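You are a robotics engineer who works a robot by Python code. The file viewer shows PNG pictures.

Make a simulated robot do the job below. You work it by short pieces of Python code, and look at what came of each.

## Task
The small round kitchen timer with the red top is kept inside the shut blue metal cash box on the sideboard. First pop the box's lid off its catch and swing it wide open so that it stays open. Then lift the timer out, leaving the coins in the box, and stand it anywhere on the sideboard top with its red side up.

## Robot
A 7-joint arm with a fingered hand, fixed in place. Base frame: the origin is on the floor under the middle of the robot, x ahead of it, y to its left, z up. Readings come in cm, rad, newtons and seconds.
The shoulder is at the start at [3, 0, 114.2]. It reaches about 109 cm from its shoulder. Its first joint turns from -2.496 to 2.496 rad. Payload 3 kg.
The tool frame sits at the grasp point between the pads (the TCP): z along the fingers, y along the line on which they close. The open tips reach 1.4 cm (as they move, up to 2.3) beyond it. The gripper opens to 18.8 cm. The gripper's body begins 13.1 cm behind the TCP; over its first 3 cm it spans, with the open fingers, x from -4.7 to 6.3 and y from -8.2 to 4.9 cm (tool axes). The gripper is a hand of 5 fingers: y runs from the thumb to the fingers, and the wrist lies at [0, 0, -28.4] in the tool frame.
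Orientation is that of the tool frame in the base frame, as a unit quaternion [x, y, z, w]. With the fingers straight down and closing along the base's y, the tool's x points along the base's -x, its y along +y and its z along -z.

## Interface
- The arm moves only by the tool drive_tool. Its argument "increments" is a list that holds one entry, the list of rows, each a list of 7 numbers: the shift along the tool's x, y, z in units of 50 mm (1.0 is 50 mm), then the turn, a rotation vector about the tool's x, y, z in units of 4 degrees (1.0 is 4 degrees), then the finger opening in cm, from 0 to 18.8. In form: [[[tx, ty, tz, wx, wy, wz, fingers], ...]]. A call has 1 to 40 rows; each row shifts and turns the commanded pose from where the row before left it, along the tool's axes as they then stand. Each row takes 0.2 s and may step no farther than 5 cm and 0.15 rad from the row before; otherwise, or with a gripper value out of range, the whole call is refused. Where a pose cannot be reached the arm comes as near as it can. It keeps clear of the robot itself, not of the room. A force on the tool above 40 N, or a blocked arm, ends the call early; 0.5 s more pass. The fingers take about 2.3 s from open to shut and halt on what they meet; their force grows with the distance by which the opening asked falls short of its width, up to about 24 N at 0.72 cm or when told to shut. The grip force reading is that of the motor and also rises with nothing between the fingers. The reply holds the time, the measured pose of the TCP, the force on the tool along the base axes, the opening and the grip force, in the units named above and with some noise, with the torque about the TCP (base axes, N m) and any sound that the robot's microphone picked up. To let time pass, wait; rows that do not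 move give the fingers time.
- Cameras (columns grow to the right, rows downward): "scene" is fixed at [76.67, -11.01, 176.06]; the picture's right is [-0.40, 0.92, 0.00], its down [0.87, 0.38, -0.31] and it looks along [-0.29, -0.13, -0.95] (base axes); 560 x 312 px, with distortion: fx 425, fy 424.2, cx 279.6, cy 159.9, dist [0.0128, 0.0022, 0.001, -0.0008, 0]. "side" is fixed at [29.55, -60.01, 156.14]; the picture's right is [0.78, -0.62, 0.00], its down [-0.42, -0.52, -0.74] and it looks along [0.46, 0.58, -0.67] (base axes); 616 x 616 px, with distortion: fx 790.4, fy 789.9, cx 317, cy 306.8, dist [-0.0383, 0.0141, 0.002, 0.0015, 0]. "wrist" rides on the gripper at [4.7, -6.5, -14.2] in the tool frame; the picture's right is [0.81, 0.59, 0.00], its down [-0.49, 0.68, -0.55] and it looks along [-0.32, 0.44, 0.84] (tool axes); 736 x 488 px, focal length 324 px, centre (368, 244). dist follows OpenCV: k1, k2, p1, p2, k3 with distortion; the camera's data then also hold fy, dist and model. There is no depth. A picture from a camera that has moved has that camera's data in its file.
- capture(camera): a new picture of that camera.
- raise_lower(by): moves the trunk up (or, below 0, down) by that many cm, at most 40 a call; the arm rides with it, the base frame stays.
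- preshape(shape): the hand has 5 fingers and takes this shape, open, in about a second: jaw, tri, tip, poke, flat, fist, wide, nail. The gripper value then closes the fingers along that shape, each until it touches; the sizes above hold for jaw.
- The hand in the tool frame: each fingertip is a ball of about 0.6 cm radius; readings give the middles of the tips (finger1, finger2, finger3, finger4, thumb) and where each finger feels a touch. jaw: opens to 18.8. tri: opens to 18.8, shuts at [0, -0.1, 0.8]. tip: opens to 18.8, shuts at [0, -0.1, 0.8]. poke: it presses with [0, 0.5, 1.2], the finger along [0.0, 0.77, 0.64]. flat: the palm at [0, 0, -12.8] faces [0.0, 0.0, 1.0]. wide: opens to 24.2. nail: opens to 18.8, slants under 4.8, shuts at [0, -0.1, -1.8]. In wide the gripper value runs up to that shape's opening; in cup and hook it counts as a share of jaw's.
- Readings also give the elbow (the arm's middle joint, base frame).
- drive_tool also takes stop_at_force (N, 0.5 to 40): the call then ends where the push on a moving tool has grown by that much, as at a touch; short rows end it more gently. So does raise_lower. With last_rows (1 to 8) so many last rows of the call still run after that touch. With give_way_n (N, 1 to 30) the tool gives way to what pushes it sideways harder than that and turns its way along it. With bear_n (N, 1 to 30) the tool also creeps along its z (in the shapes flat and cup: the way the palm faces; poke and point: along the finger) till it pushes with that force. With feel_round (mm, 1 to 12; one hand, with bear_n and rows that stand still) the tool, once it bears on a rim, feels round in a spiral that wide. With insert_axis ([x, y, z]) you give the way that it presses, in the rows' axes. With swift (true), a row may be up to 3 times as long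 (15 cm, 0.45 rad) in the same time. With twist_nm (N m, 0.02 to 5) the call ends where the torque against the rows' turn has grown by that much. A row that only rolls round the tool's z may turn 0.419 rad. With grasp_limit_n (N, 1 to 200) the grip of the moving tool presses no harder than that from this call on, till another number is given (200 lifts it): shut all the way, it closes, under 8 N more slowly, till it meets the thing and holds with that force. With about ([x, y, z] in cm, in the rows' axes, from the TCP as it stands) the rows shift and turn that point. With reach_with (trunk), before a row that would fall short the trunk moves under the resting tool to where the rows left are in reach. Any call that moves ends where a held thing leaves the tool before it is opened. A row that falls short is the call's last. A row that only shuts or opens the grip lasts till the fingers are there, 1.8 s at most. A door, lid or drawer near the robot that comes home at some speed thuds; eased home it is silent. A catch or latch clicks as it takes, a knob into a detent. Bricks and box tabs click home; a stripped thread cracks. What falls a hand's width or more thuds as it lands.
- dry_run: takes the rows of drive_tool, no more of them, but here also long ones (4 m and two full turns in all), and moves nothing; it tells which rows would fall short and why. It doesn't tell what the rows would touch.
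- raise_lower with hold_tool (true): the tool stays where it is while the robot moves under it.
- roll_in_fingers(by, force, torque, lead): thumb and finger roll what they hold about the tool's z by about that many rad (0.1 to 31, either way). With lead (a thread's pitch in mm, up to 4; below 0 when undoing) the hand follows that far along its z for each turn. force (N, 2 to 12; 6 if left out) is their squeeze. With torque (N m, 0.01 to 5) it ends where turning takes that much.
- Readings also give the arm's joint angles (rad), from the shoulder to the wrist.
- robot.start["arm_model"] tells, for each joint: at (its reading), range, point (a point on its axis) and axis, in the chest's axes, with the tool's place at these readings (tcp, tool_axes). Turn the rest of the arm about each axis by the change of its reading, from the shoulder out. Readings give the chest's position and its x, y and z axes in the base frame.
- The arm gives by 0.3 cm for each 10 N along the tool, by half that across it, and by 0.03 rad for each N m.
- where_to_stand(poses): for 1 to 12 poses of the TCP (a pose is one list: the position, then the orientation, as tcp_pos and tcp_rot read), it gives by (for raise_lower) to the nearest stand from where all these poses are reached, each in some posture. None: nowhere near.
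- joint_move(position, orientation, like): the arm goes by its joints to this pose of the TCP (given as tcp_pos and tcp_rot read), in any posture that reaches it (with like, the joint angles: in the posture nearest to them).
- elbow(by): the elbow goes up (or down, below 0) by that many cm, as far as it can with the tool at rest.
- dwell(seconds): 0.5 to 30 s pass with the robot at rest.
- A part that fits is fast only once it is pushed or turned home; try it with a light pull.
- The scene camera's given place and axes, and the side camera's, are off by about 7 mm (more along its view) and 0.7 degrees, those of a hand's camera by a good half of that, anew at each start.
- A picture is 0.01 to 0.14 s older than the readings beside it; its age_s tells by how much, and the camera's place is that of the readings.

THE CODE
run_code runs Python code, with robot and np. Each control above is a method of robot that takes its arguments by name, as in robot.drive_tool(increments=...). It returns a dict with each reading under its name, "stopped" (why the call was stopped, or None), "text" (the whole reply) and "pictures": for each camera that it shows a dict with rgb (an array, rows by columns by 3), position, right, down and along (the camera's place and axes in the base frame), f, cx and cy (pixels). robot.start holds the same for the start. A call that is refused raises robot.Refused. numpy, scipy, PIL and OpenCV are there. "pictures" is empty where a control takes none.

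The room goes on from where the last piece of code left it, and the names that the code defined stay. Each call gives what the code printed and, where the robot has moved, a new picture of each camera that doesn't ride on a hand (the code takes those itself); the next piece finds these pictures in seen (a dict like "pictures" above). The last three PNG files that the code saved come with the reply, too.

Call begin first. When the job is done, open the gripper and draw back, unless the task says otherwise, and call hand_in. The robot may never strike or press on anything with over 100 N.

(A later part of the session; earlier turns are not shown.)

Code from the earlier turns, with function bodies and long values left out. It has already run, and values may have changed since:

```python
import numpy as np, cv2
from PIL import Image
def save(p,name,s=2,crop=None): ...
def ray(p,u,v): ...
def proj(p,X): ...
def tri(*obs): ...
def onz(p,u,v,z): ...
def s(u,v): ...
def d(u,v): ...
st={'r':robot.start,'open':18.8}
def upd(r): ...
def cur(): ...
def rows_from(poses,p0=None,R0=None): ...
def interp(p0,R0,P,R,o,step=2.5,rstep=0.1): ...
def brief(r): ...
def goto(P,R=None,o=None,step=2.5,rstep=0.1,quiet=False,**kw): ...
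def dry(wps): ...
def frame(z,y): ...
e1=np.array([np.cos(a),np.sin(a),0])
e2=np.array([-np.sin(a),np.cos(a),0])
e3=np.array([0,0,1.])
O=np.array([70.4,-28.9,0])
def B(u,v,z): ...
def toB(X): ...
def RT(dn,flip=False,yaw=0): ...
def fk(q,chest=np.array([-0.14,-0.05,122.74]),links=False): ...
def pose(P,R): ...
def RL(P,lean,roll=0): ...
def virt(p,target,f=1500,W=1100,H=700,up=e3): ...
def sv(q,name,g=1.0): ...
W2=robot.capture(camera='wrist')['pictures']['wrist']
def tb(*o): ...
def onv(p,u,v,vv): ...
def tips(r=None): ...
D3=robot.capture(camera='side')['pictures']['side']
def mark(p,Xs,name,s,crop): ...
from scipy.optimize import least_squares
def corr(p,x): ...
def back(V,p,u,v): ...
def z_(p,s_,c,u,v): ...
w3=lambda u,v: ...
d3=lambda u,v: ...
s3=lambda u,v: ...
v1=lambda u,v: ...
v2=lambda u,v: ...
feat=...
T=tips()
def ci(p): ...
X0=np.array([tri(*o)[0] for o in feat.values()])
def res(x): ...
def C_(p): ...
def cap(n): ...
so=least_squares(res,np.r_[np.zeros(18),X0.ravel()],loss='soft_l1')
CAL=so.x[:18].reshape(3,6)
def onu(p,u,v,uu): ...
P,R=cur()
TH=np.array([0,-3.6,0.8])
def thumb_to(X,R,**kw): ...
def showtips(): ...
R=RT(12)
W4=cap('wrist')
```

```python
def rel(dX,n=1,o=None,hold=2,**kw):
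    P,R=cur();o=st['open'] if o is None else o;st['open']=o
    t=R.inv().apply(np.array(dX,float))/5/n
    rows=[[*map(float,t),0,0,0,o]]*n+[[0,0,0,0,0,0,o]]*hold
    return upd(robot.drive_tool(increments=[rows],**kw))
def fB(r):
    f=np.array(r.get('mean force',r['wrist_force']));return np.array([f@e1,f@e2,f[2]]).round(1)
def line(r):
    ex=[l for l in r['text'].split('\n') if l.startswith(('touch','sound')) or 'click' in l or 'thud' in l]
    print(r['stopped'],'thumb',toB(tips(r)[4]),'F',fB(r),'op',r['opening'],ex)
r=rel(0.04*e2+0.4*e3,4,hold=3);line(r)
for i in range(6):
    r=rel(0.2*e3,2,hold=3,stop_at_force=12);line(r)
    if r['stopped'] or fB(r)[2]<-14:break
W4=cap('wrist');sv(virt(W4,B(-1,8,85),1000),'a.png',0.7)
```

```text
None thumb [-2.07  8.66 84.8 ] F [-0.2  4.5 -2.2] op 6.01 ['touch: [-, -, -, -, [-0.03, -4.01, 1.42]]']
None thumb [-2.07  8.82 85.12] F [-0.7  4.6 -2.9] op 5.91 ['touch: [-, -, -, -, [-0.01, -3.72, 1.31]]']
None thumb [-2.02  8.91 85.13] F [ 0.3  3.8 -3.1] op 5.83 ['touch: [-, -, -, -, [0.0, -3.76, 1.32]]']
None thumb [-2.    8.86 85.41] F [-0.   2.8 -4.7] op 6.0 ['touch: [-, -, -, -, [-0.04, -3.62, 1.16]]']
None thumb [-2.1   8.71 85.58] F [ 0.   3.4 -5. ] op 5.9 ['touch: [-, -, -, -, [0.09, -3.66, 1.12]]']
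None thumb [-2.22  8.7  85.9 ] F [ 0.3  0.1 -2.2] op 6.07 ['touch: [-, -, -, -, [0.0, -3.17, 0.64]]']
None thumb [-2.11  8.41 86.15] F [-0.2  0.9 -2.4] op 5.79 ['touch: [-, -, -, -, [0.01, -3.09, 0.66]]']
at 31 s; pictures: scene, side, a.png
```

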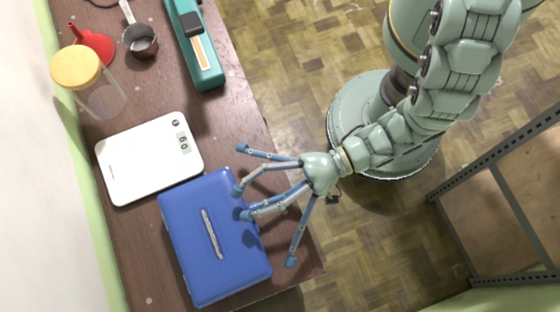

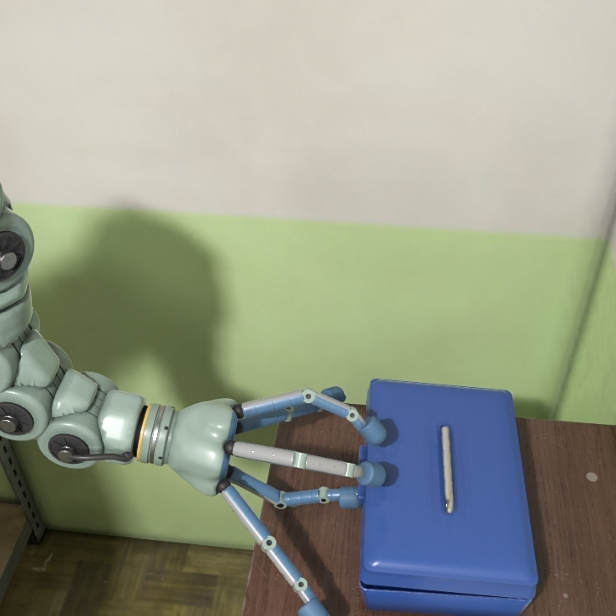

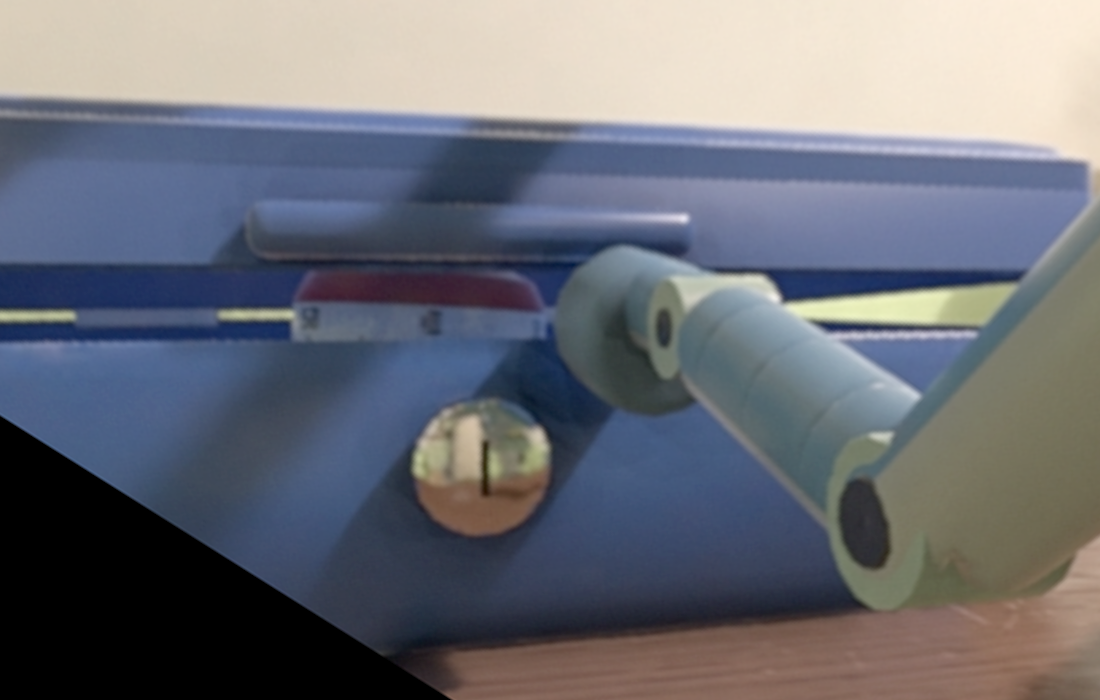

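```python
import matplotlib;matplotlib.use('Agg');import matplotlib.pyplot as plt
H=np.array([-8.6,85.35])
def lidpts():
    segs=[((0.5,-0.1),(0.5,2.2)),((0.5,2.2),(1.5,2.7)),((1.5,2.7),(15.7,2.7)),((15.7,2.7),(16.7,2.2)),((0.5,2.1),(16.7,2.1)),((16.7,2.2),(16.7,-0.1)),((16.5,2.1),(16.5,-0.1)),((16.7,0.15),(17.6,0.15)),((17.6,0.15),(17.6,0.95)),((17.6,0.95),(16.7,0.95))]
    return np.concatenate([np.linspace(a,b,int(np.linalg.norm(np.subtract(a,b))/0.1)+2) for a,b in segs])
LP=lidpts()
def L2W(p,th):
    t=np.radians(th);p=np.atleast_2d(p);return H+np.outer(p[:,0],[np.cos(t),np.sin(t)])+np.outer(p[:,1],[-np.sin(t),np.cos(t)])
def T2W(p,tcp,dn):
    t=np.radians(dn);p=np.atleast_2d(p);return tcp+np.outer(p[:,0],[-np.sin(t),np.cos(t)])+np.outer(p[:,1],[-np.cos(t),-np.sin(t)])
def chains(o):
    k=(o-5.9)/2
    return dict(th=(np.array([(-3.9,-13),(-7.3-.4*k,-6.8),(-5-.75*k,-2.7),(-3.6-k,.8)]),0.62),
                fi=(np.array([(3.15,-13),(5.5+.3*k,-6.3),(4.7+.6*k,-1.7),(2.9+.81*k,.8)]),0.75),
                sp=(np.array([(-1.2,-13),(-4.5,-1.7)]),1.0))
def dist(P,poly):
    m=1e9
    for a,b in zip(poly[:-1],poly[1:]):
        t=np.clip((P-a)@(b-a)/((b-a)@(b-a)),0,1);m=min(m,np.linalg.norm(P-a-np.outer(t,b-a),axis=1).min())
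    return m
def free(tcp,dn,o,th):
    ch=chains(o)
    def hit(t):
        P=L2W(LP,t)
        for k,(c,rad) in ch.items():
            if dist(P,T2W(c,tcp,dn))<rad:return k
    h=hit(th)
    if h:return 'HIT '+h
    lo=th
    while lo>th-15 and not hit(lo):lo-=.5
    hi=th
    while hi<th+15 and not hit(hi):hi+=.5
    return lo,hit(lo),hi,hit(hi)
# (lid angle, hand slant, opening, lid point r,h put at tool point y,z)
def handpose(th,dn,r_,h_,tp):return L2W([r_,h_],th)[0]-T2W(tp,np.zeros(2),dn)[0]
plan=[(5,12,6,17.05,-0.6,'t'),(15,20,6,17.0,-0.6,'t'),(22,28,6,15.5,-0.6,'t'),(35,36,6.5,14.5,-0.3,'t'),(50,45,7,13.5,0,'t'),(65,50,7,12.5,0.4,'t'),(80,48,7.5,15.0,4.0,'f'),(95,45,7.5,15.3,3.7,'f'),(105,43,7.5,15.5,3.6,'f'),(115,40,7.5,15.7,3.6,'f')]
def planpose(th,dn,o,r_,h_,w):
    ch=chains(o);return handpose(th,dn,r_,h_,ch['th' if w=='t' else 'fi'][0][-1])
fig,ax=plt.subplots(2,5,figsize=(20,8))
wp=[]
for a_,pl in zip(ax.ravel(),plan):
    th,dn,o=pl[:3];tcp=planpose(*pl);print(pl,tcp.round(1),free(tcp,dn,o,th))
    a_.plot(*L2W(LP,th).T,'.',ms=1)
    for k,(c,rad) in chains(o).items():a_.plot(*T2W(c,tcp,dn).T,'-o',lw=6)
    a_.set_aspect('equal');a_.set_xlim(-22,22);a_.set_ylim(80,120)
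    wp.append((B(-2.1,*tcp),RT(dn)))
plt.tight_layout();plt.savefig('a.png',dpi=80)
dry(wp);
```

```text
Traceback (most recent call last):
  File "code16", line 1, in <module>
    import matplotlib;matplotlib.use('Agg');import matplotlib.pyplot as plt
    ^^^^^^^^^^^^^^^^^
ModuleNotFoundError: No module named 'matplotlib'
at 31 s; pictures: none, as the robot has not moved
```

```python
H=np.array([-8.6,85.35])
def lidpts():
    segs=[((0.5,-0.1),(0.5,2.2)),((0.5,2.2),(1.5,2.7)),((1.5,2.7),(15.7,2.7)),((15.7,2.7),(16.7,2.2)),((0.5,2.1),(16.7,2.1)),((16.7,2.2),(16.7,-0.1)),((16.5,2.1),(16.5,-0.1)),((16.7,0.15),(17.6,0.15)),((17.6,0.15),(17.6,0.95)),((17.6,0.95),(16.7,0.95))]
    return np.concatenate([np.linspace(a,b,int(np.linalg.norm(np.subtract(a,b))/0.1)+2) for a,b in segs])
LP=lidpts()
def L2W(p,th):
    t=np.radians(th);p=np.atleast_2d(p);return H+np.outer(p[:,0],[np.cos(t),np.sin(t)])+np.outer(p[:,1],[-np.sin(t),np.cos(t)])
def T2W(p,tcp,dn):
    t=np.radians(dn);p=np.atleast_2d(p);return tcp+np.outer(p[:,0],[-np.sin(t),np.cos(t)])+np.outer(p[:,1],[-np.cos(t),-np.sin(t)])
def chains(o):
    k=(o-5.9)/2
    return dict(th=(np.array([(-3.9,-13),(-7.3-.4*k,-6.8),(-5-.75*k,-2.7),(-3.6-k,.8)]),0.62),
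                fi=(np.array([(3.15,-13),(5.5+.3*k,-6.3),(4.7+.6*k,-1.7),(2.9+.81*k,.8)]),0.75),
                sp=(np.array([(-1.2,-13),(-4.5,-1.7)]),1.0))
def dist(P,poly):
    m=1e9
    for a,b in zip(poly[:-1],poly[1:]):
        t=np.clip((P-a)@(b-a)/((b-a)@(b-a)),0,1);m=min(m,np.linalg.norm(P-a-np.outer(t,b-a),axis=1).min())
    return m
def free(tcp,dn,o,th):
    ch=chains(o)
    def hit(t):
        P=L2W(LP,t)
        for k,(c,rad) in ch.items():
            if dist(P,T2W(c,tcp,dn))<rad:return k
    h=hit(th)
    if h:return 'HIT '+h
    lo=th
    while lo>th-15 and not hit(lo):lo-=.5
    hi=th
    while hi<th+15 and not hit(hi):hi+=.5
    return lo,hit(lo),hi,hit(hi)
def handpose(th,dn,r_,h_,tp):return L2W([r_,h_],th)[0]-T2W(tp,np.zeros(2),dn)[0]
plan=[(5,12,6,17.05,-0.6,'t'),(15,20,6,17.0,-0.6,'t'),(22,28,6,15.5,-0.6,'t'),(35,36,6.5,14.5,-0.3,'t'),(50,45,7,13.5,0,'t'),(65,50,7,12.5,0.4,'t'),(80,48,7.5,15.0,4.0,'f'),(95,45,7.5,15.3,3.7,'f'),(105,43,7.5,15.5,3.6,'f'),(115,40,7.5,15.7,3.6,'f')]
def planpose(th,dn,o,r_,h_,w):
    ch=chains(o);return handpose(th,dn,r_,h_,ch['th' if w=='t' else 'fi'][0][-1])
def drawplan(plan):
    ims=[];wp=[]
    for pl in plan:
        th,dn,o=pl[:3];tcp=planpose(*pl);print(pl,tcp.round(1),free(tcp,dn,o,th+1))
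        im=np.full((400,400,3),255,np.uint8);px=lambda P:np.stack([(22-P[:,0])*9,(122-P[:,1])*9],1).astype(np.int32)
        for (k,(c,rad)),col in zip(chains(o).items(),[(255,120,0),(0,160,0),(200,200,200)]):cv2.polylines(im,[px(T2W(c,tcp,dn))],False,col,int(rad*18))
        for q in px(L2W(LP,th)):cv2.circle(im,tuple(map(int,q)),1,(0,0,255))
        ims.append(im);wp.append((B(-2.1,*tcp),RT(dn)))
    while len(ims)%5:ims.append(ims[-1]*0)
    Image.fromarray(np.vstack([np.hstack(ims[i:i+5]) for i in range(0,len(ims),5)])).save('a.png');return wp
dry(drawplan(plan));
```

```text
(5, 12, 6, 17.05, -0.6, 't') [ 8.5 90. ] (5.0, 'th', 16.0, 'fi')
(15, 20, 6, 17.0, -0.6, 't') [ 7.5 92.9] (15.0, 'th', 26.5, 'fi')
(22, 28, 6, 15.5, -0.6, 't') [ 5.  94.2] (21.5, 'th', 31.5, 'fi')
(35, 36, 6.5, 14.5, -0.3, 't') [ 1.8 97. ] (35.5, 'sp', 48.0, 'fi')
(50, 45, 7, 13.5, 0, 't') [-2.3 99.2] HIT sp
(65, 50, 7, 12.5, 0.4, 't') [ -6.3 100.1] HIT sp
(80, 48, 7.5, 15.0, 4.0, 'f') [-6.8 99. ] (66.0, 'sp', 82.5, 'fi')
(95, 45, 7.5, 15.3, 3.7, 'f') [-10.5  98.3] HIT fi
(105, 43, 7.5, 15.5, 3.6, 'f') [-13.1  97.3] HIT fi
(115, 40, 7.5, 15.7, 3.6, 'f') [-15.6  95.9] HIT fi
every row is in reach
fingertips at the last pose, as now bent (base frame): [[86.5, -28.3, 93.5], [83.4, -41.3, 97.6], [80.5, -44.3, 97.6], [67.6, -48.1, 93.5], [78.9, -39.9, 92.6]]
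at 31 s; pictures: scene, side, a.png
```

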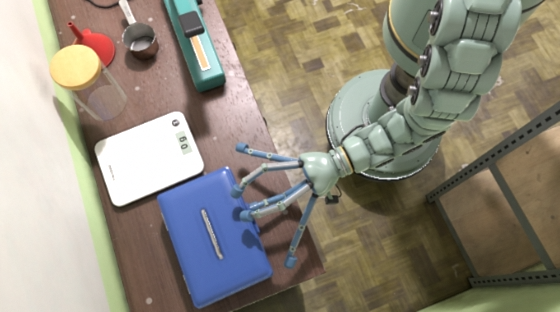

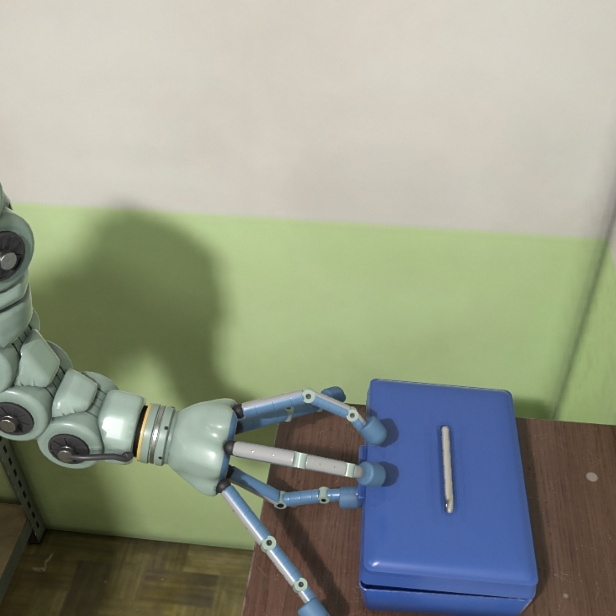

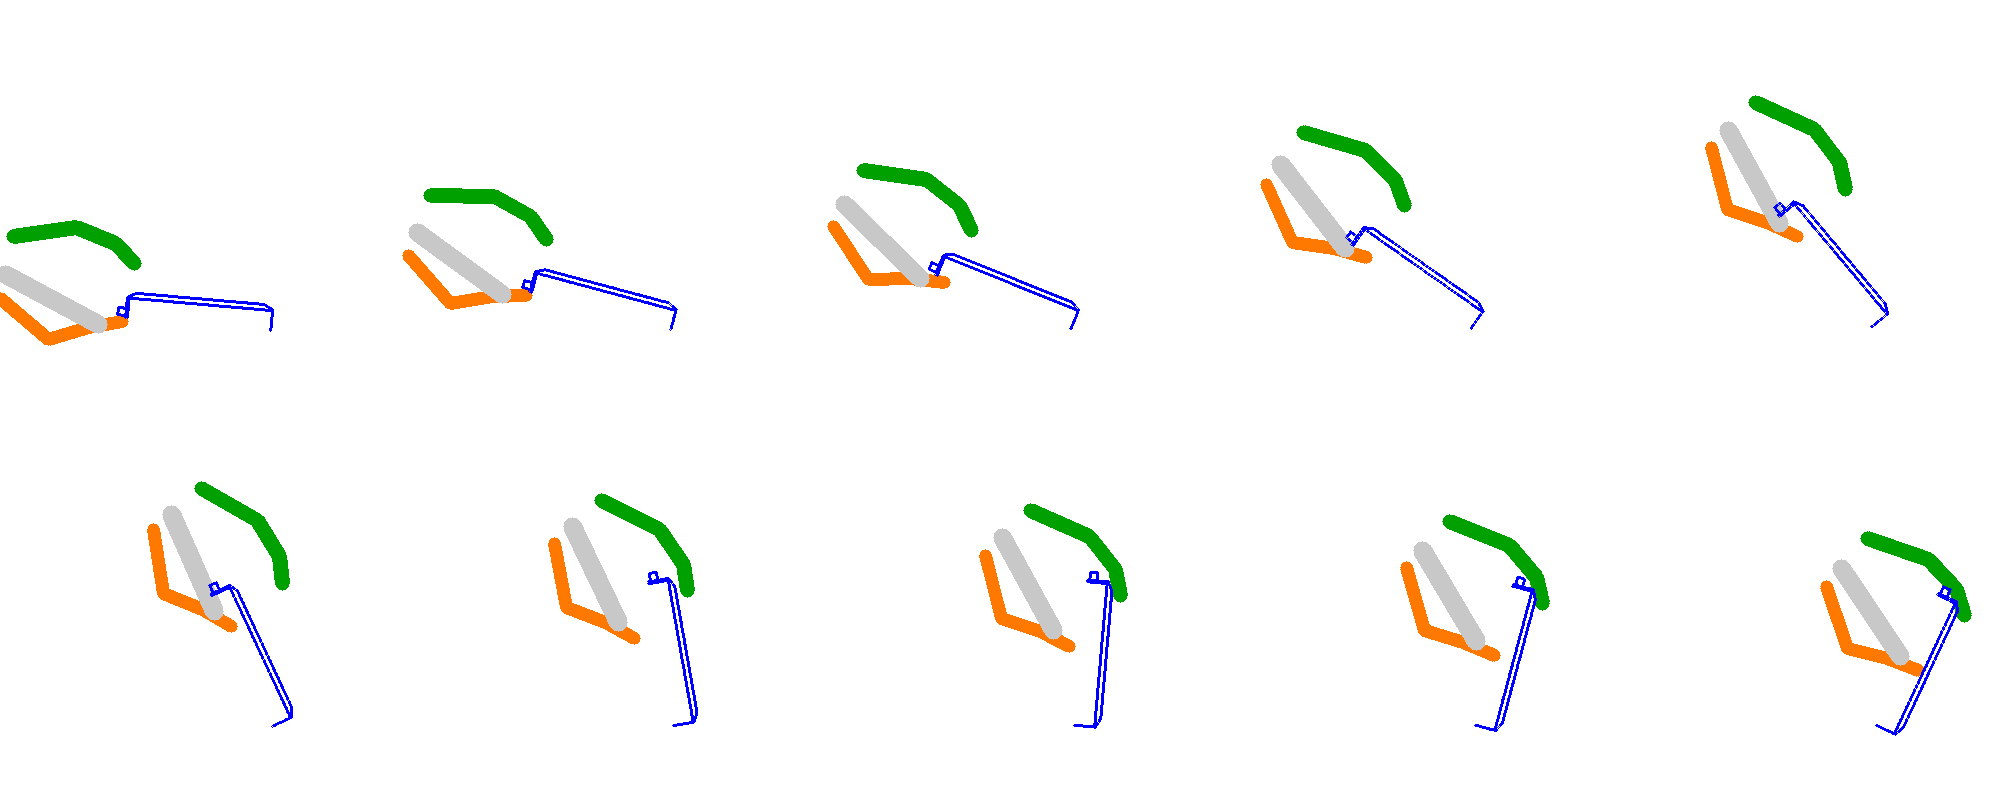

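```python
plan=[(5,12,6,17.05,-0.6,'t'),(15,20,6,16.9,-0.6,'t'),(22,27,6,15.5,-0.6,'t'),(35,33,6,14.8,-0.2,'t'),(50,40,6,14.5,0.3,'t'),(65,44,6,14.0,0.8,'t'),(80,46,6,15.3,4.3,'f'),(95,45,6,15.7,4.2,'f'),(105,43,6,16,4.1,'f'),(115,42,6,16.2,4.0,'f')]
wp=drawplan(plan)
def follow(pls,step=0.45,F=7,u=-2.1):
    p0,R0=cur();poses=[];a,b=p0,R0
    for pl in pls:
        tcp=planpose(*pl);P=B(u,*tcp);R=RT(pl[1])
        poses+=interp(a,b,P,R,pl[2],step,0.03);a,b=P,R
    poses+=[poses[-1]]*3
    rows=rows_from(poses)
    for i in range(0,len(rows),40):
        r=upd(robot.drive_tool(increments=[rows[i:i+40]],stop_at_force=F))
        if r['stopped']:break
    line(r);return r
r=follow([plan[1]])
if not r['stopped']:r=follow([plan[2]])
if not r['stopped']:r=follow([plan[3]])
W4=cap('wrist');sv(virt(W4,B(-1,2,90),600),'b.png',0.7)
```

```text
(5, 12, 6, 17.05, -0.6, 't') [ 8.5 90. ] (5.0, 'th', 16.0, 'fi')
(15, 20, 6, 16.9, -0.6, 't') [ 7.4 92.8] (15.0, 'th', 26.0, 'fi')
(22, 27, 6, 15.5, -0.6, 't') [ 5.1 94.2] (21.0, 'th', 31.5, 'fi')
(35, 33, 6, 14.8, -0.2, 't') [ 2.3 97.2] (34.0, 'th', 46.5, 'fi')
(50, 40, 6, 14.5, 0.3, 't') [ -1.2 100. ] (50.0, 'sp', 63.5, 'fi')
(65, 44, 6, 14.0, 0.8, 't') [ -5.4 101.6] (65.5, 'sp', 81.0, None)
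(80, 46, 6, 15.3, 4.3, 'f') [-7.5 99.7] (69.0, 'sp', 83.5, 'fi')
(95, 45, 6, 15.7, 4.2, 'f') [-11.5  99.1] (86.5, 'th', 98.0, 'fi')
(105, 43, 6, 16, 4.1, 'f') [-14.1  98.1] (102.0, 'th', 108.0, 'fi')
(115, 42, 6, 16.2, 4.0, 'f') [-16.5  96.7] HIT th
None thumb [-2.05  8.06 89.39] F [-0.2  2.8 -1.6] op 5.81 ['touch: [-, -, -, -, [-0.01, -3.28, 1.04]]']
None thumb [-2.17  6.   90.56] F [ 0.3  0.7 -1.8] op 5.9 ['touch: [-, -, -, -, [0.0, -3.44, -0.3]]']
None thumb [-2.14  3.52 93.68] F [ 0.1  0.7 -1.2] op 5.81 ['touch: [-, -, -, -, [0.1, -3.85, -1.16]]']
at 39 s; pictures: scene, side, a.png, b.png
```

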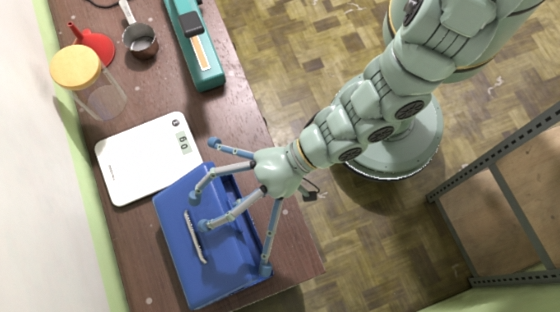

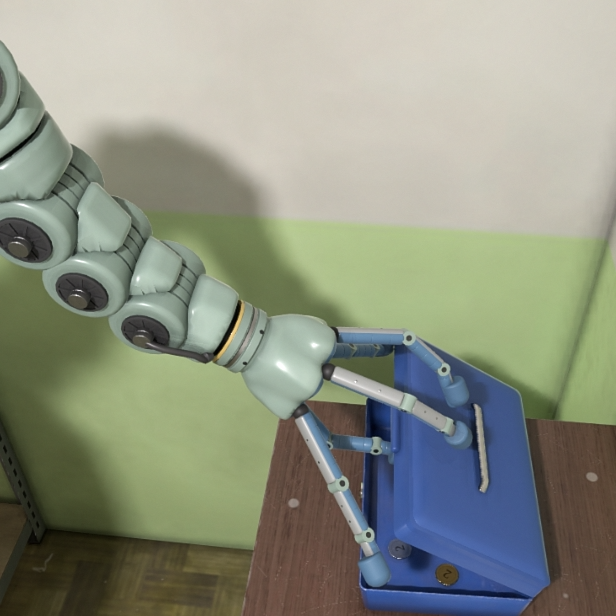

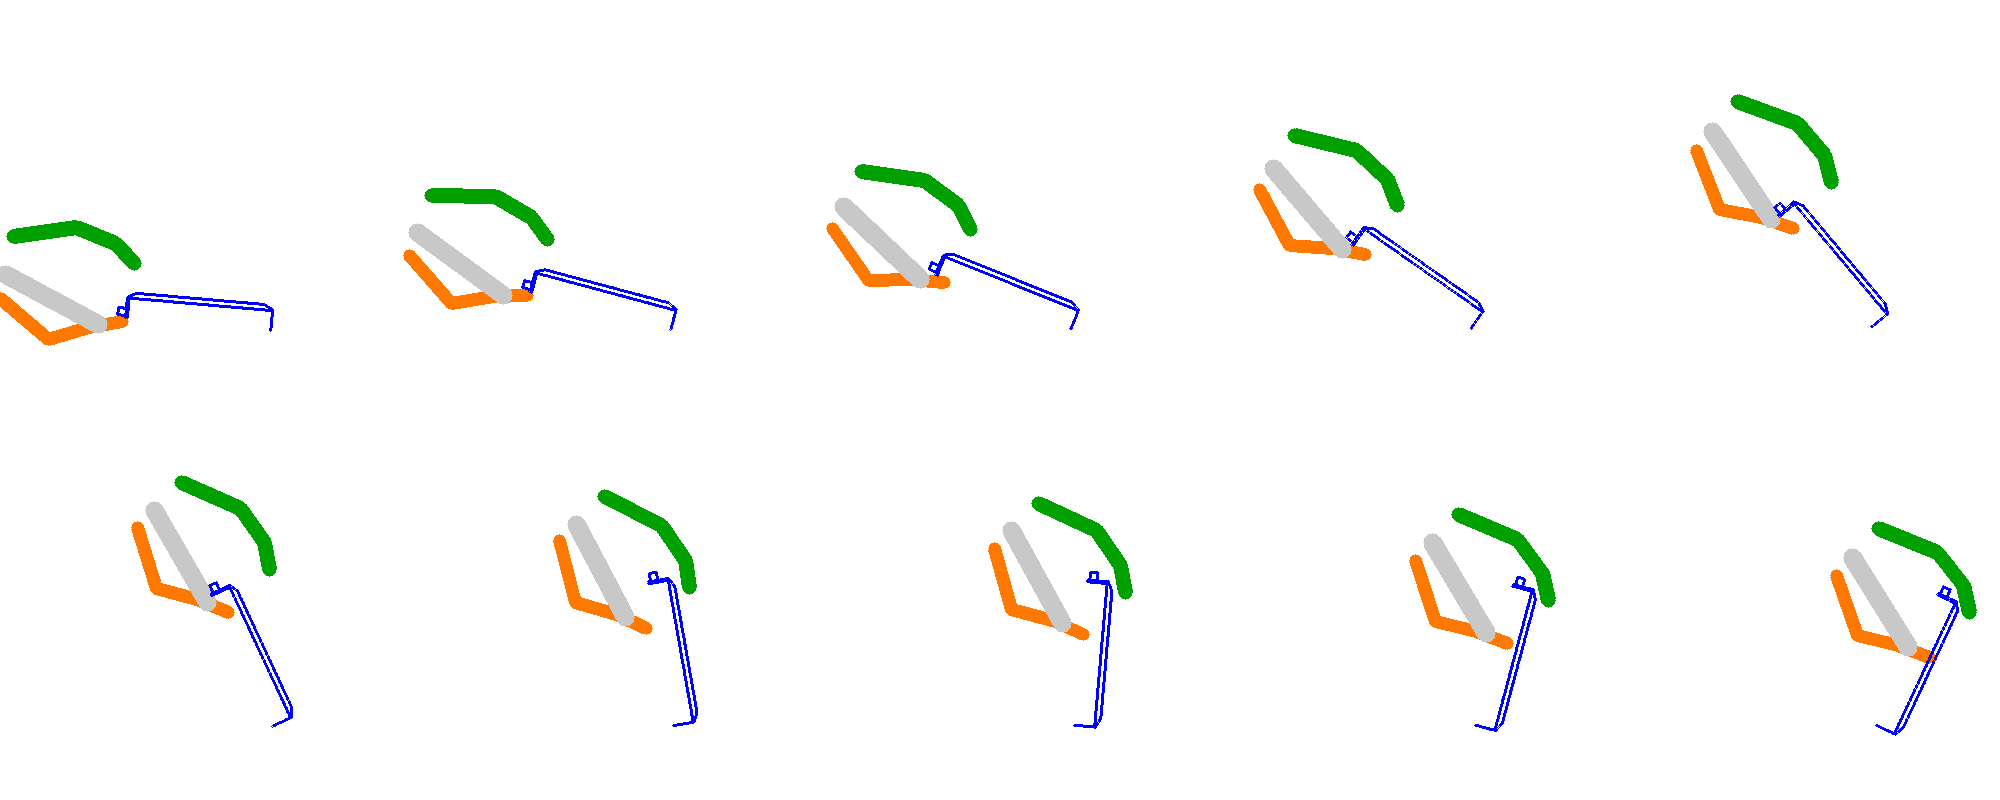

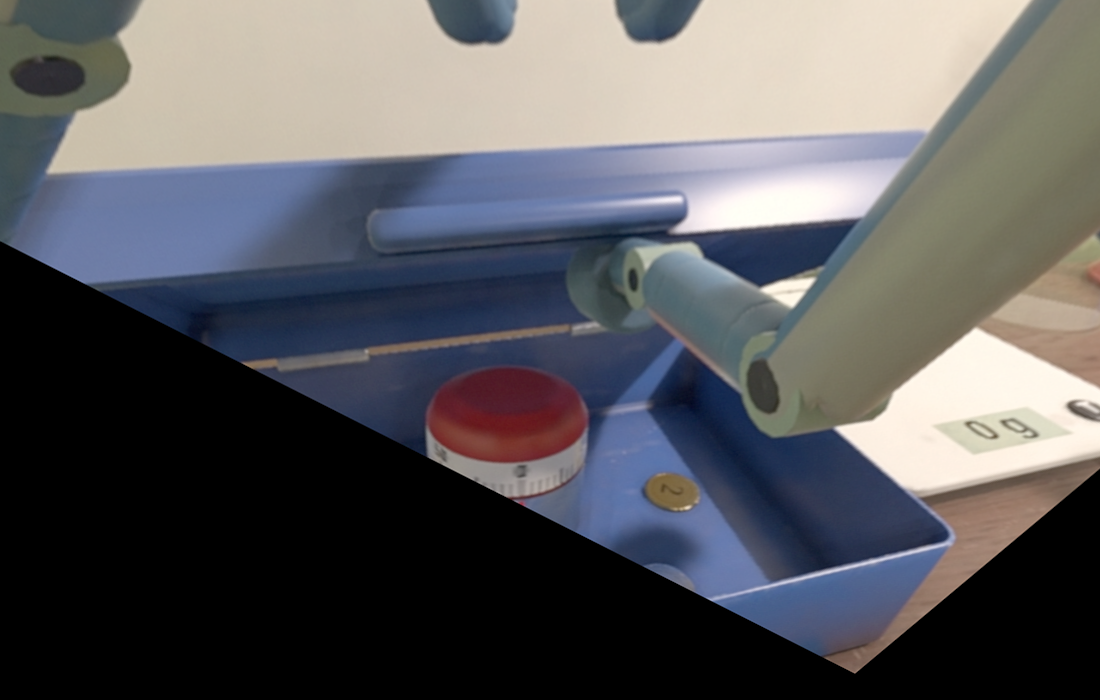

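```python
r=follow([plan[4]])
if not r['stopped']:r=follow([plan[5]])
if not r['stopped']:r=follow([plan[6]])
def lidshow(ths,name='a.png'):
    Xs=[]
    for th in ths:
        for uu in (-11.8,12.2):
            Xs+= [B(uu,*L2W([16.6,2.2],th)[0])]
    mark(cap('side'),Xs+list(tips()),name,3,(300,250,616,616))
lidshow([60,70,80,90,100,110])
W4=cap('wrist');sv(virt(W4,B(-1,-5,95),600),'b.png',0.7)
```

```text
None thumb [-2.11  0.44 96.61] F [-0.1  0.  -1.6] op 5.88 ['touch: [[13.78, -3.9, -1.67], -, -, -, [0.01, -3.91, -1.45]]']
None thumb [-2.04 -3.43 98.37] F [0.2 0.4 0.2] op 5.83 ['touch: [[12.31, -3.5, -2.1], -, -, -, -]']
None thumb [-2.22 -5.48 96.84] F [-0.3  0.2 -0.1] op 5.83 ['touch: [[14.62, -4.36, -1.86], -, -, -, -]']
at 47 s; pictures: scene, side, a.png, b.png
```

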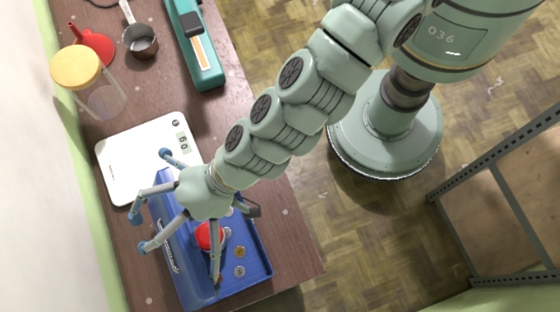

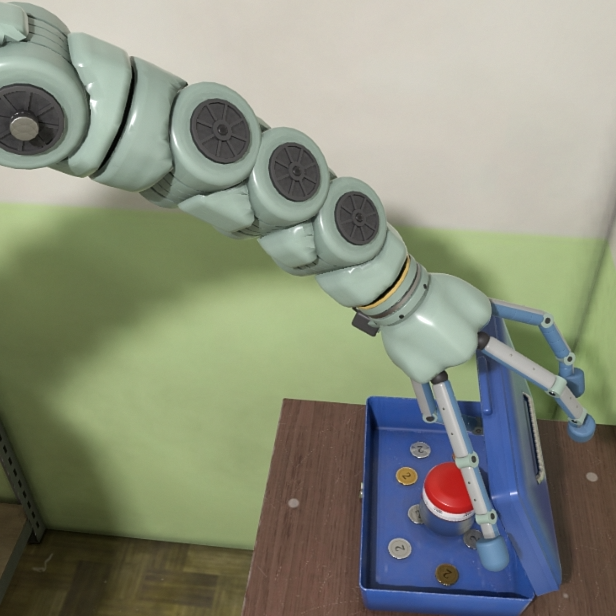

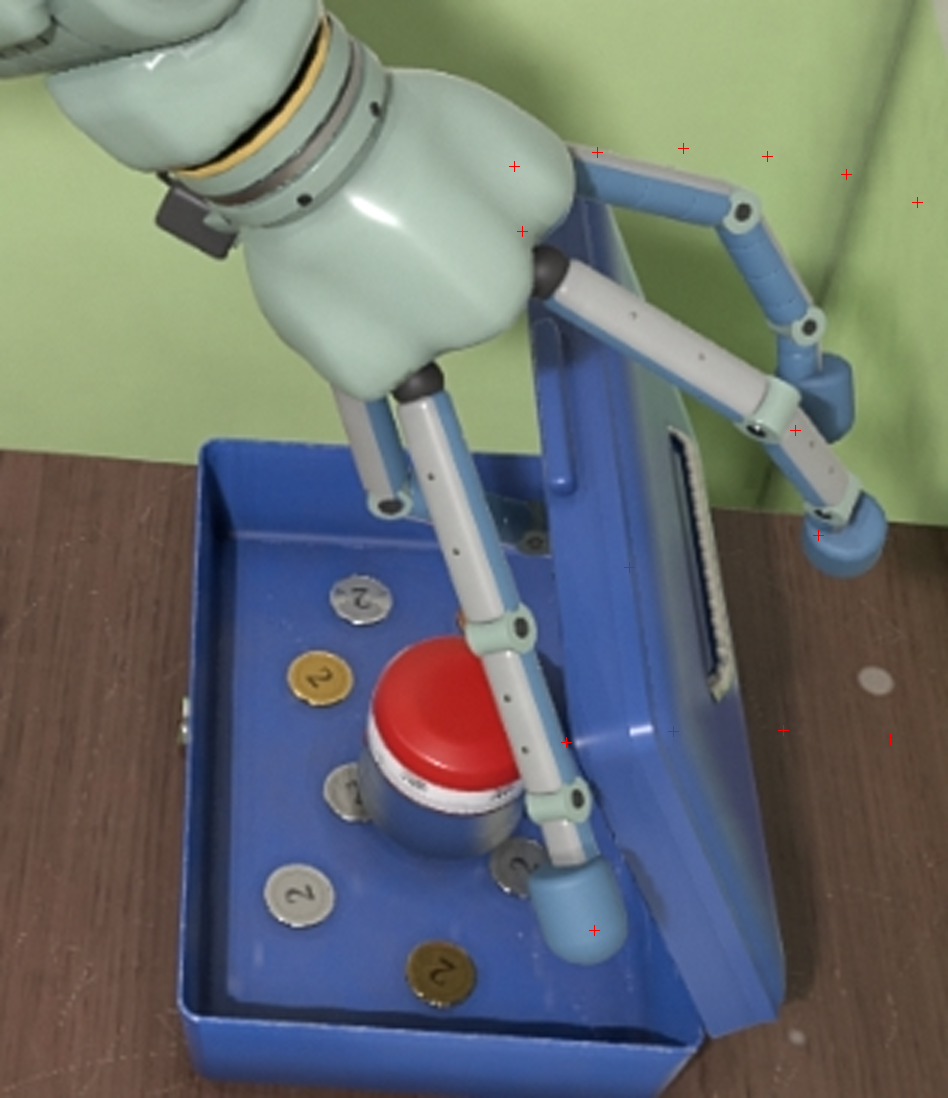

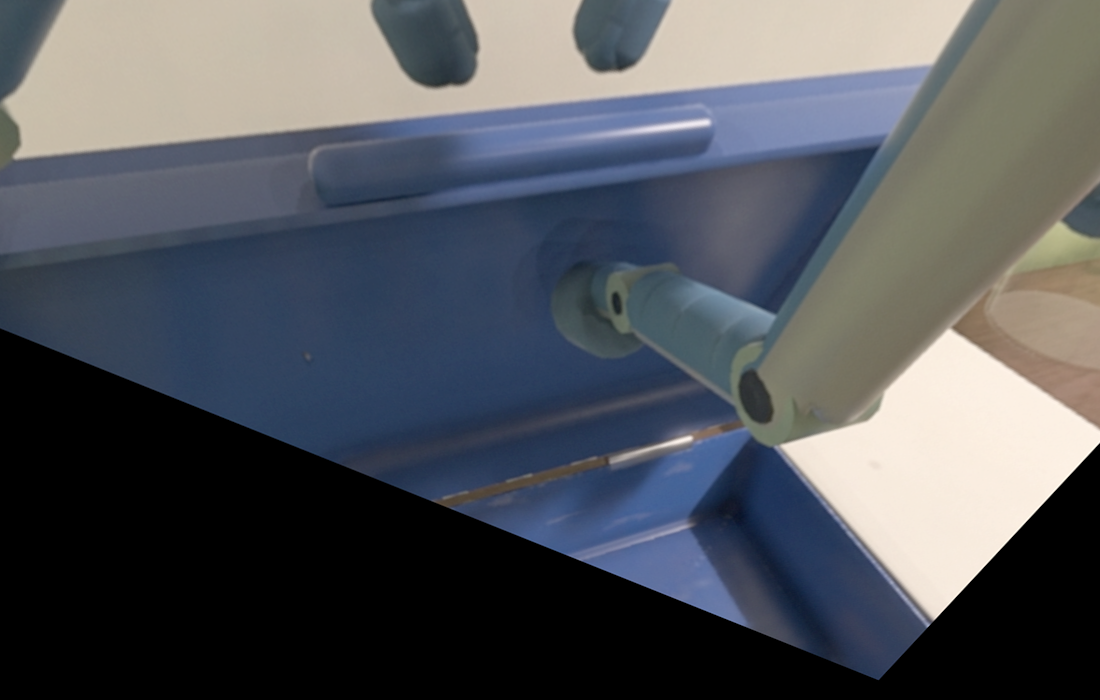

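```python
r=follow([(88,45.5,6,15.3,4.25,'f')],step=0.3,F=5)
if not r['stopped']:r=follow([(95,45,6,15.5,4.2,'f')],step=0.3,F=5)
lidshow([60,70,80,90,100,110])
W4=cap('wrist');sv(virt(W4,B(-1,-8,95),600),'b.png',0.7)
```

```text
None thumb [-2.02 -7.7  96.23] F [-0.  -0.1  0.2] op 5.83 []
None thumb [-1.98 -9.63 95.75] F [-0.3 -1.1  0.2] op 5.95 ['touch: [-, -, [-2.6, 3.27, -0.49], -, -]']
at 52 s; pictures: scene, side, a.png, b.png
```

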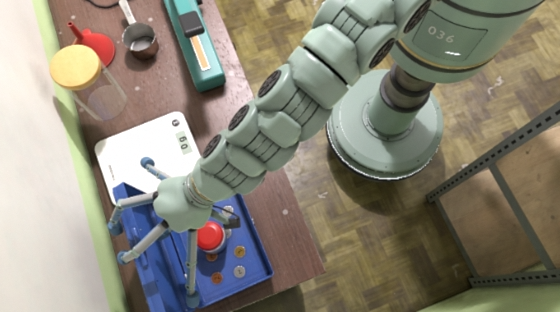

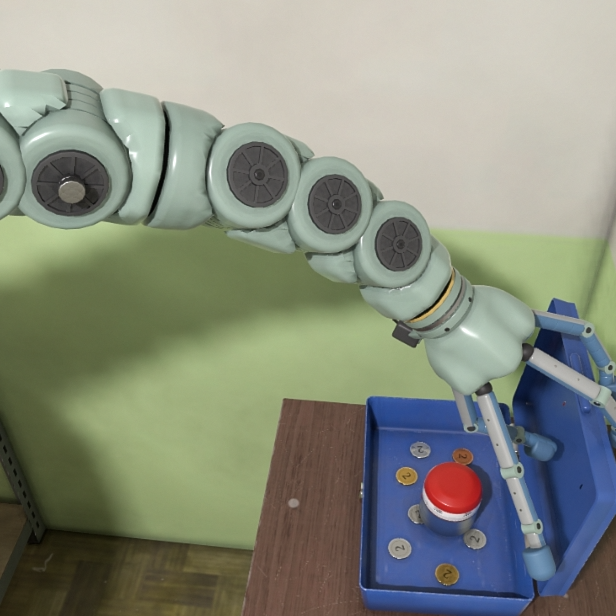

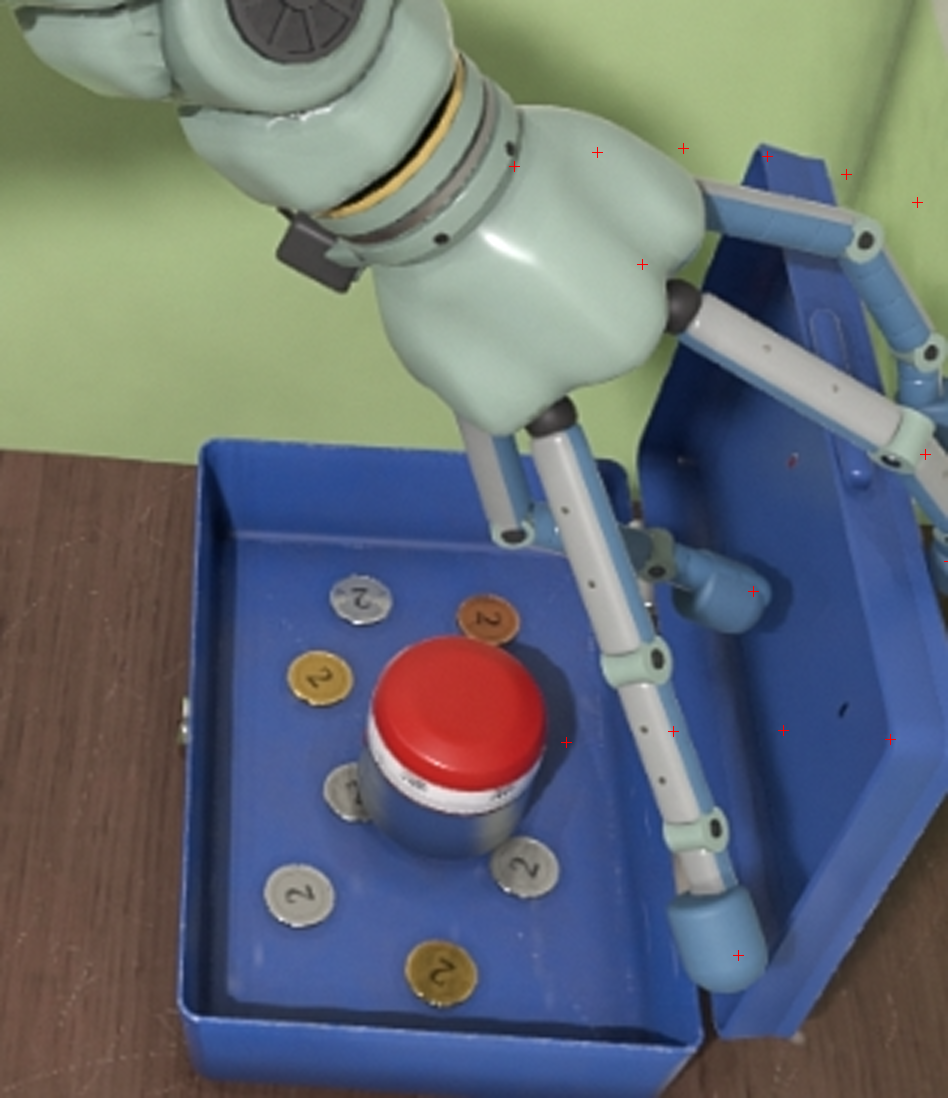

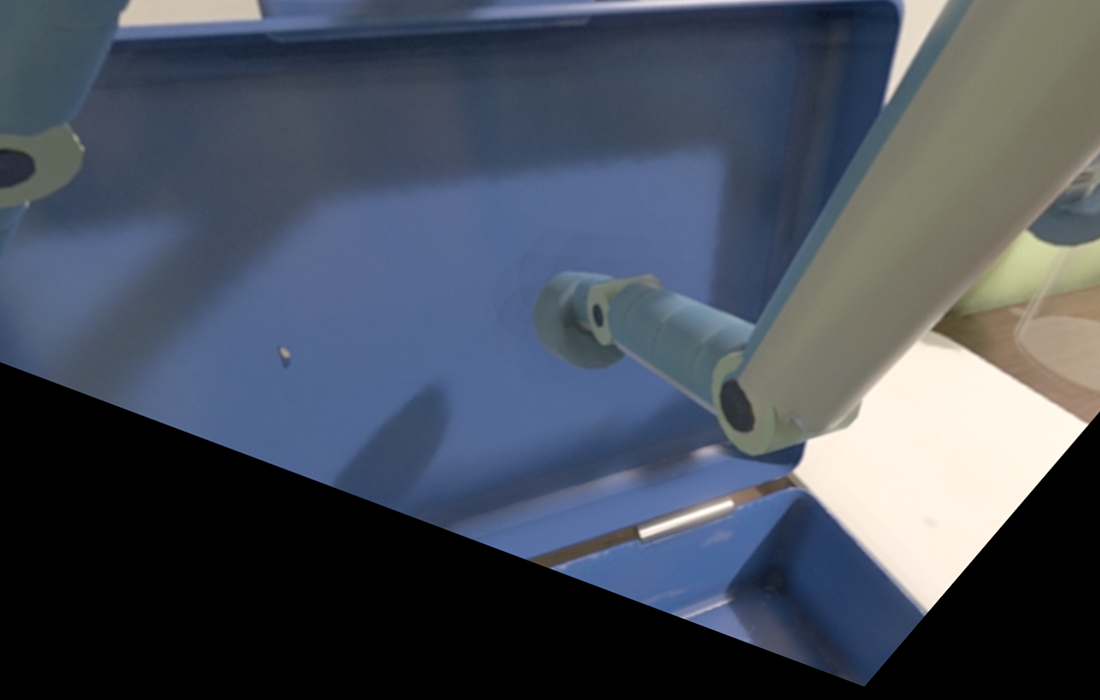

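```python
for th in (99,103,107,110):
    k=(th-95)/20
    r=follow([(th,45-3*k,6+0.8*k,15.5+0.7*k,4.2-0.1*k,'f')],step=0.25,F=4)
    st['open']=6+0.8*k
    print(th,toB(tips()[2]))
    t=r.get('touch')
    if r['stopped'] or not t or (t[1] is None and t[2] is None):break
print(r.keys(),r.get('touch'))
lidshow([90,100,110])
save(cap('scene'),'b.png',5,(60,140,300,312))
```

```text
None thumb [ -2.09 -10.35  95.43] F [ 0.7 -0.6 -0.2] op 6.01 ['touch: [-, [2.64, 3.1, -0.4], [-2.58, 3.2, -0.35], -, -]']
99 [ -4.31 -15.01 100.21]
None thumb [ -2.28 -11.64  94.86] F [ 0.2 -1.2  0.3] op 6.15 ['touch: [-, -, [-2.73, 3.21, -0.44], -, -]']
103 [ -4.52 -16.43  99.83]
None thumb [ -1.94 -12.36  94.26] F [ 0.1 -0.   0.2] op 6.45 []
107 [ -4.14 -16.95  99.46]
dict_keys(['stopped', 'text', 'clock', 'tcp_pos', 'tcp_rot', 'wrist_force', 'mean force', 'torque', 'opening', 'grip_force', 'shape', 'fingertips', 'joint angles', 'elbow', "joints allow a turn about the tool's z of", 'trunk travel left (down, up)', 'chest position', 'chest axes', 'pictures']) None
at 57 s; pictures: scene, side, a.png, b.png
```

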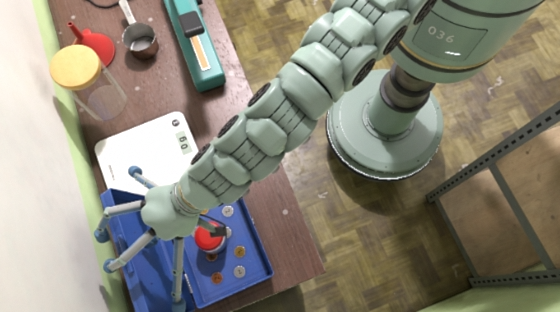

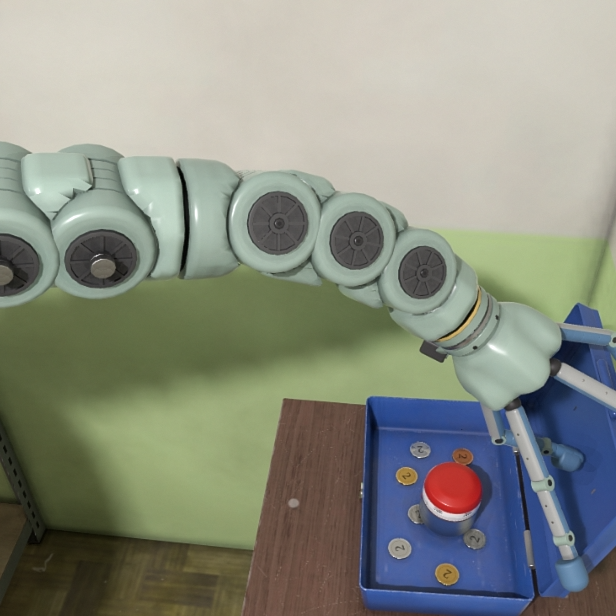

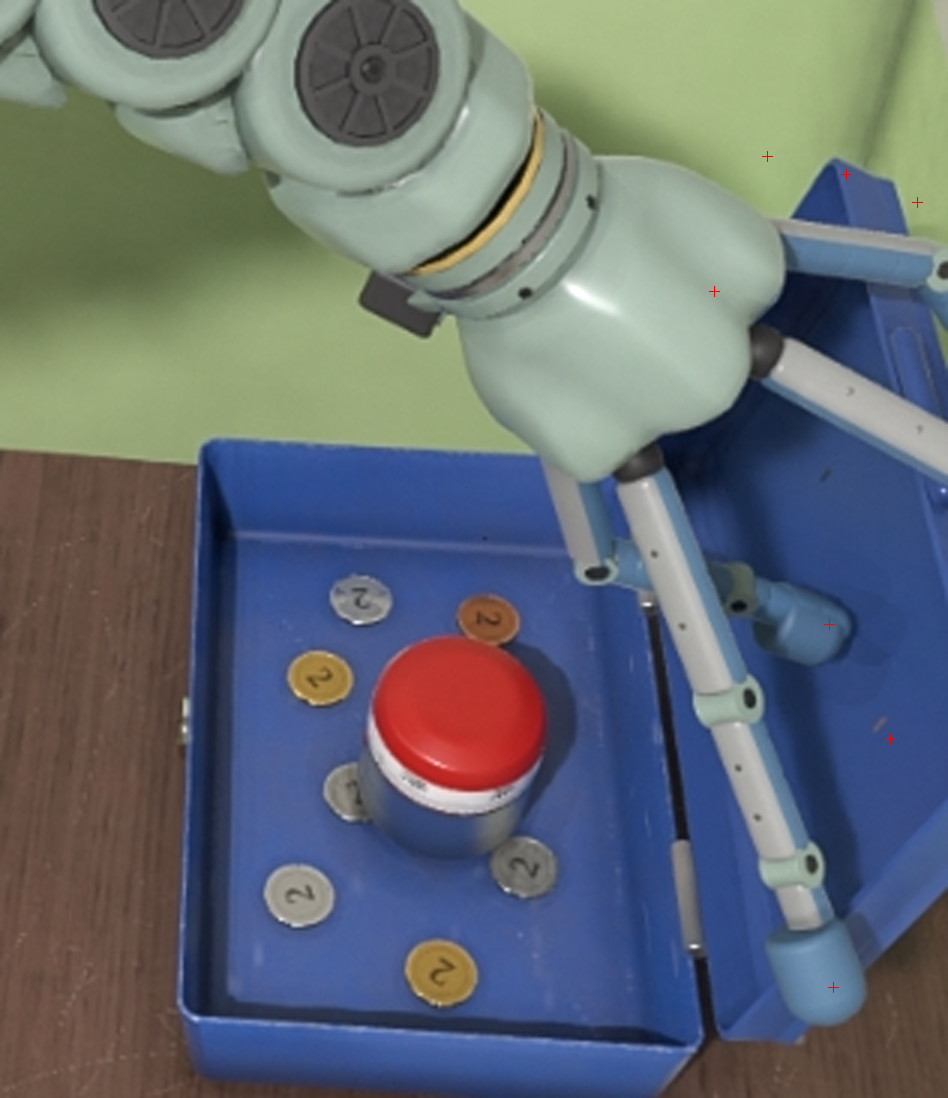

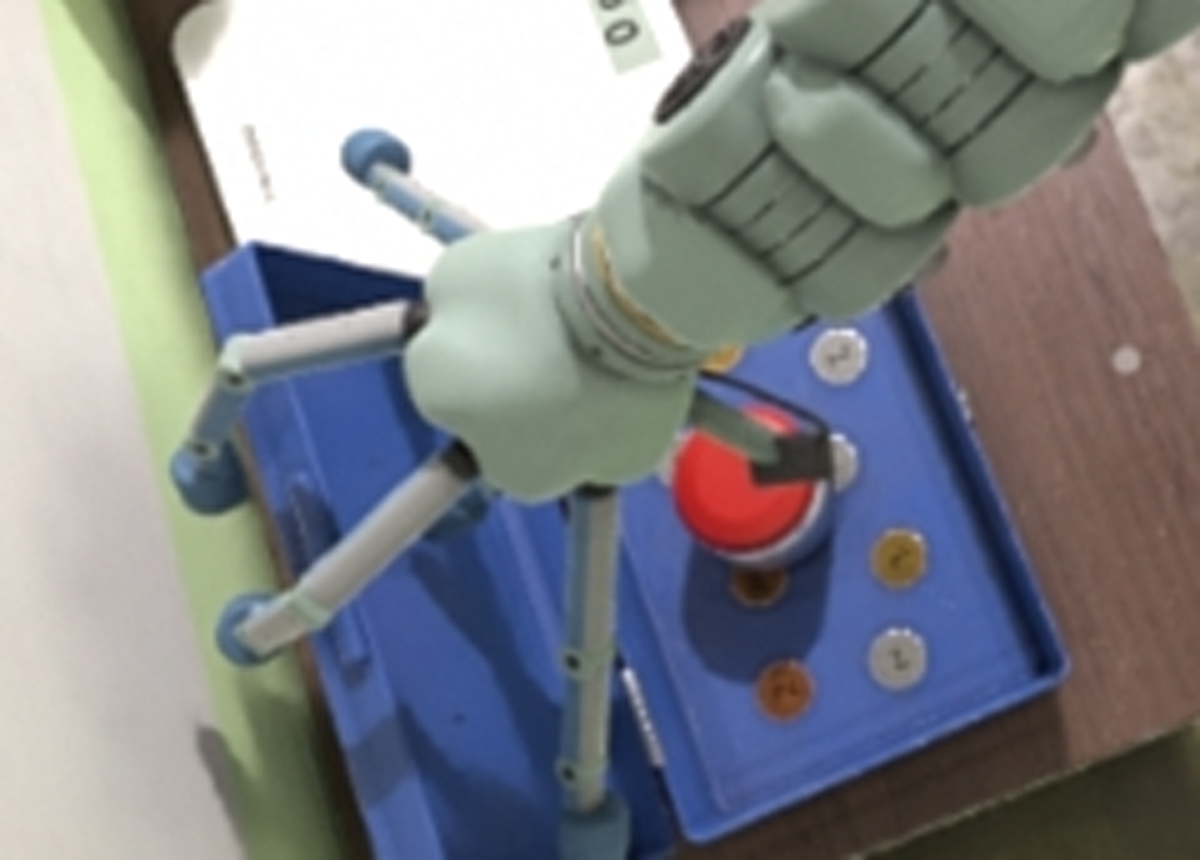

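```python
D5=cap('side')
r=rel(-0.7*e2,7,hold=3,stop_at_force=1.5);line(r)
D6=cap('side')
im=np.hstack([cv2.resize(q['rgb'][280:380,540:616],None,fx=6,fy=6,interpolation=cv2.INTER_CUBIC) for q in (D5,D6)]);Image.fromarray(im).save('a.png')
tcp=toB(cur()[0])[1:];print(tcp)
for dd in [(0,0),(0.4,0),(0.4,1),(0.4,2),(0.4,3),(1.5,3.5),(3,4.5),(6,6),(10,8)]:print(dd,free(tcp+dd,43,6.5,106))
```

```text
None thumb [ -2.   -13.04  94.26] F [ 0.  -0.2  0.2] op 6.45 []
[-15.04  97.71]
(0, 0) HIT th
(0.4, 0) (105.0, 'th', 110.5, 'fi')
(0.4, 1) (103.5, 'th', 111.5, 'fi')
(0.4, 2) (102.5, 'th', 115.0, 'fi')
(0.4, 3) (101.5, 'th', 121.0, None)
(1.5, 3.5) (96.0, 'th', 121.0, None)
(3, 4.5) (91.0, None, 121.0, None)
(6, 6) (91.0, None, 121.0, None)
(10, 8) (91.0, None, 121.0, None)
at 60 s; pictures: scene, side, a.png
```

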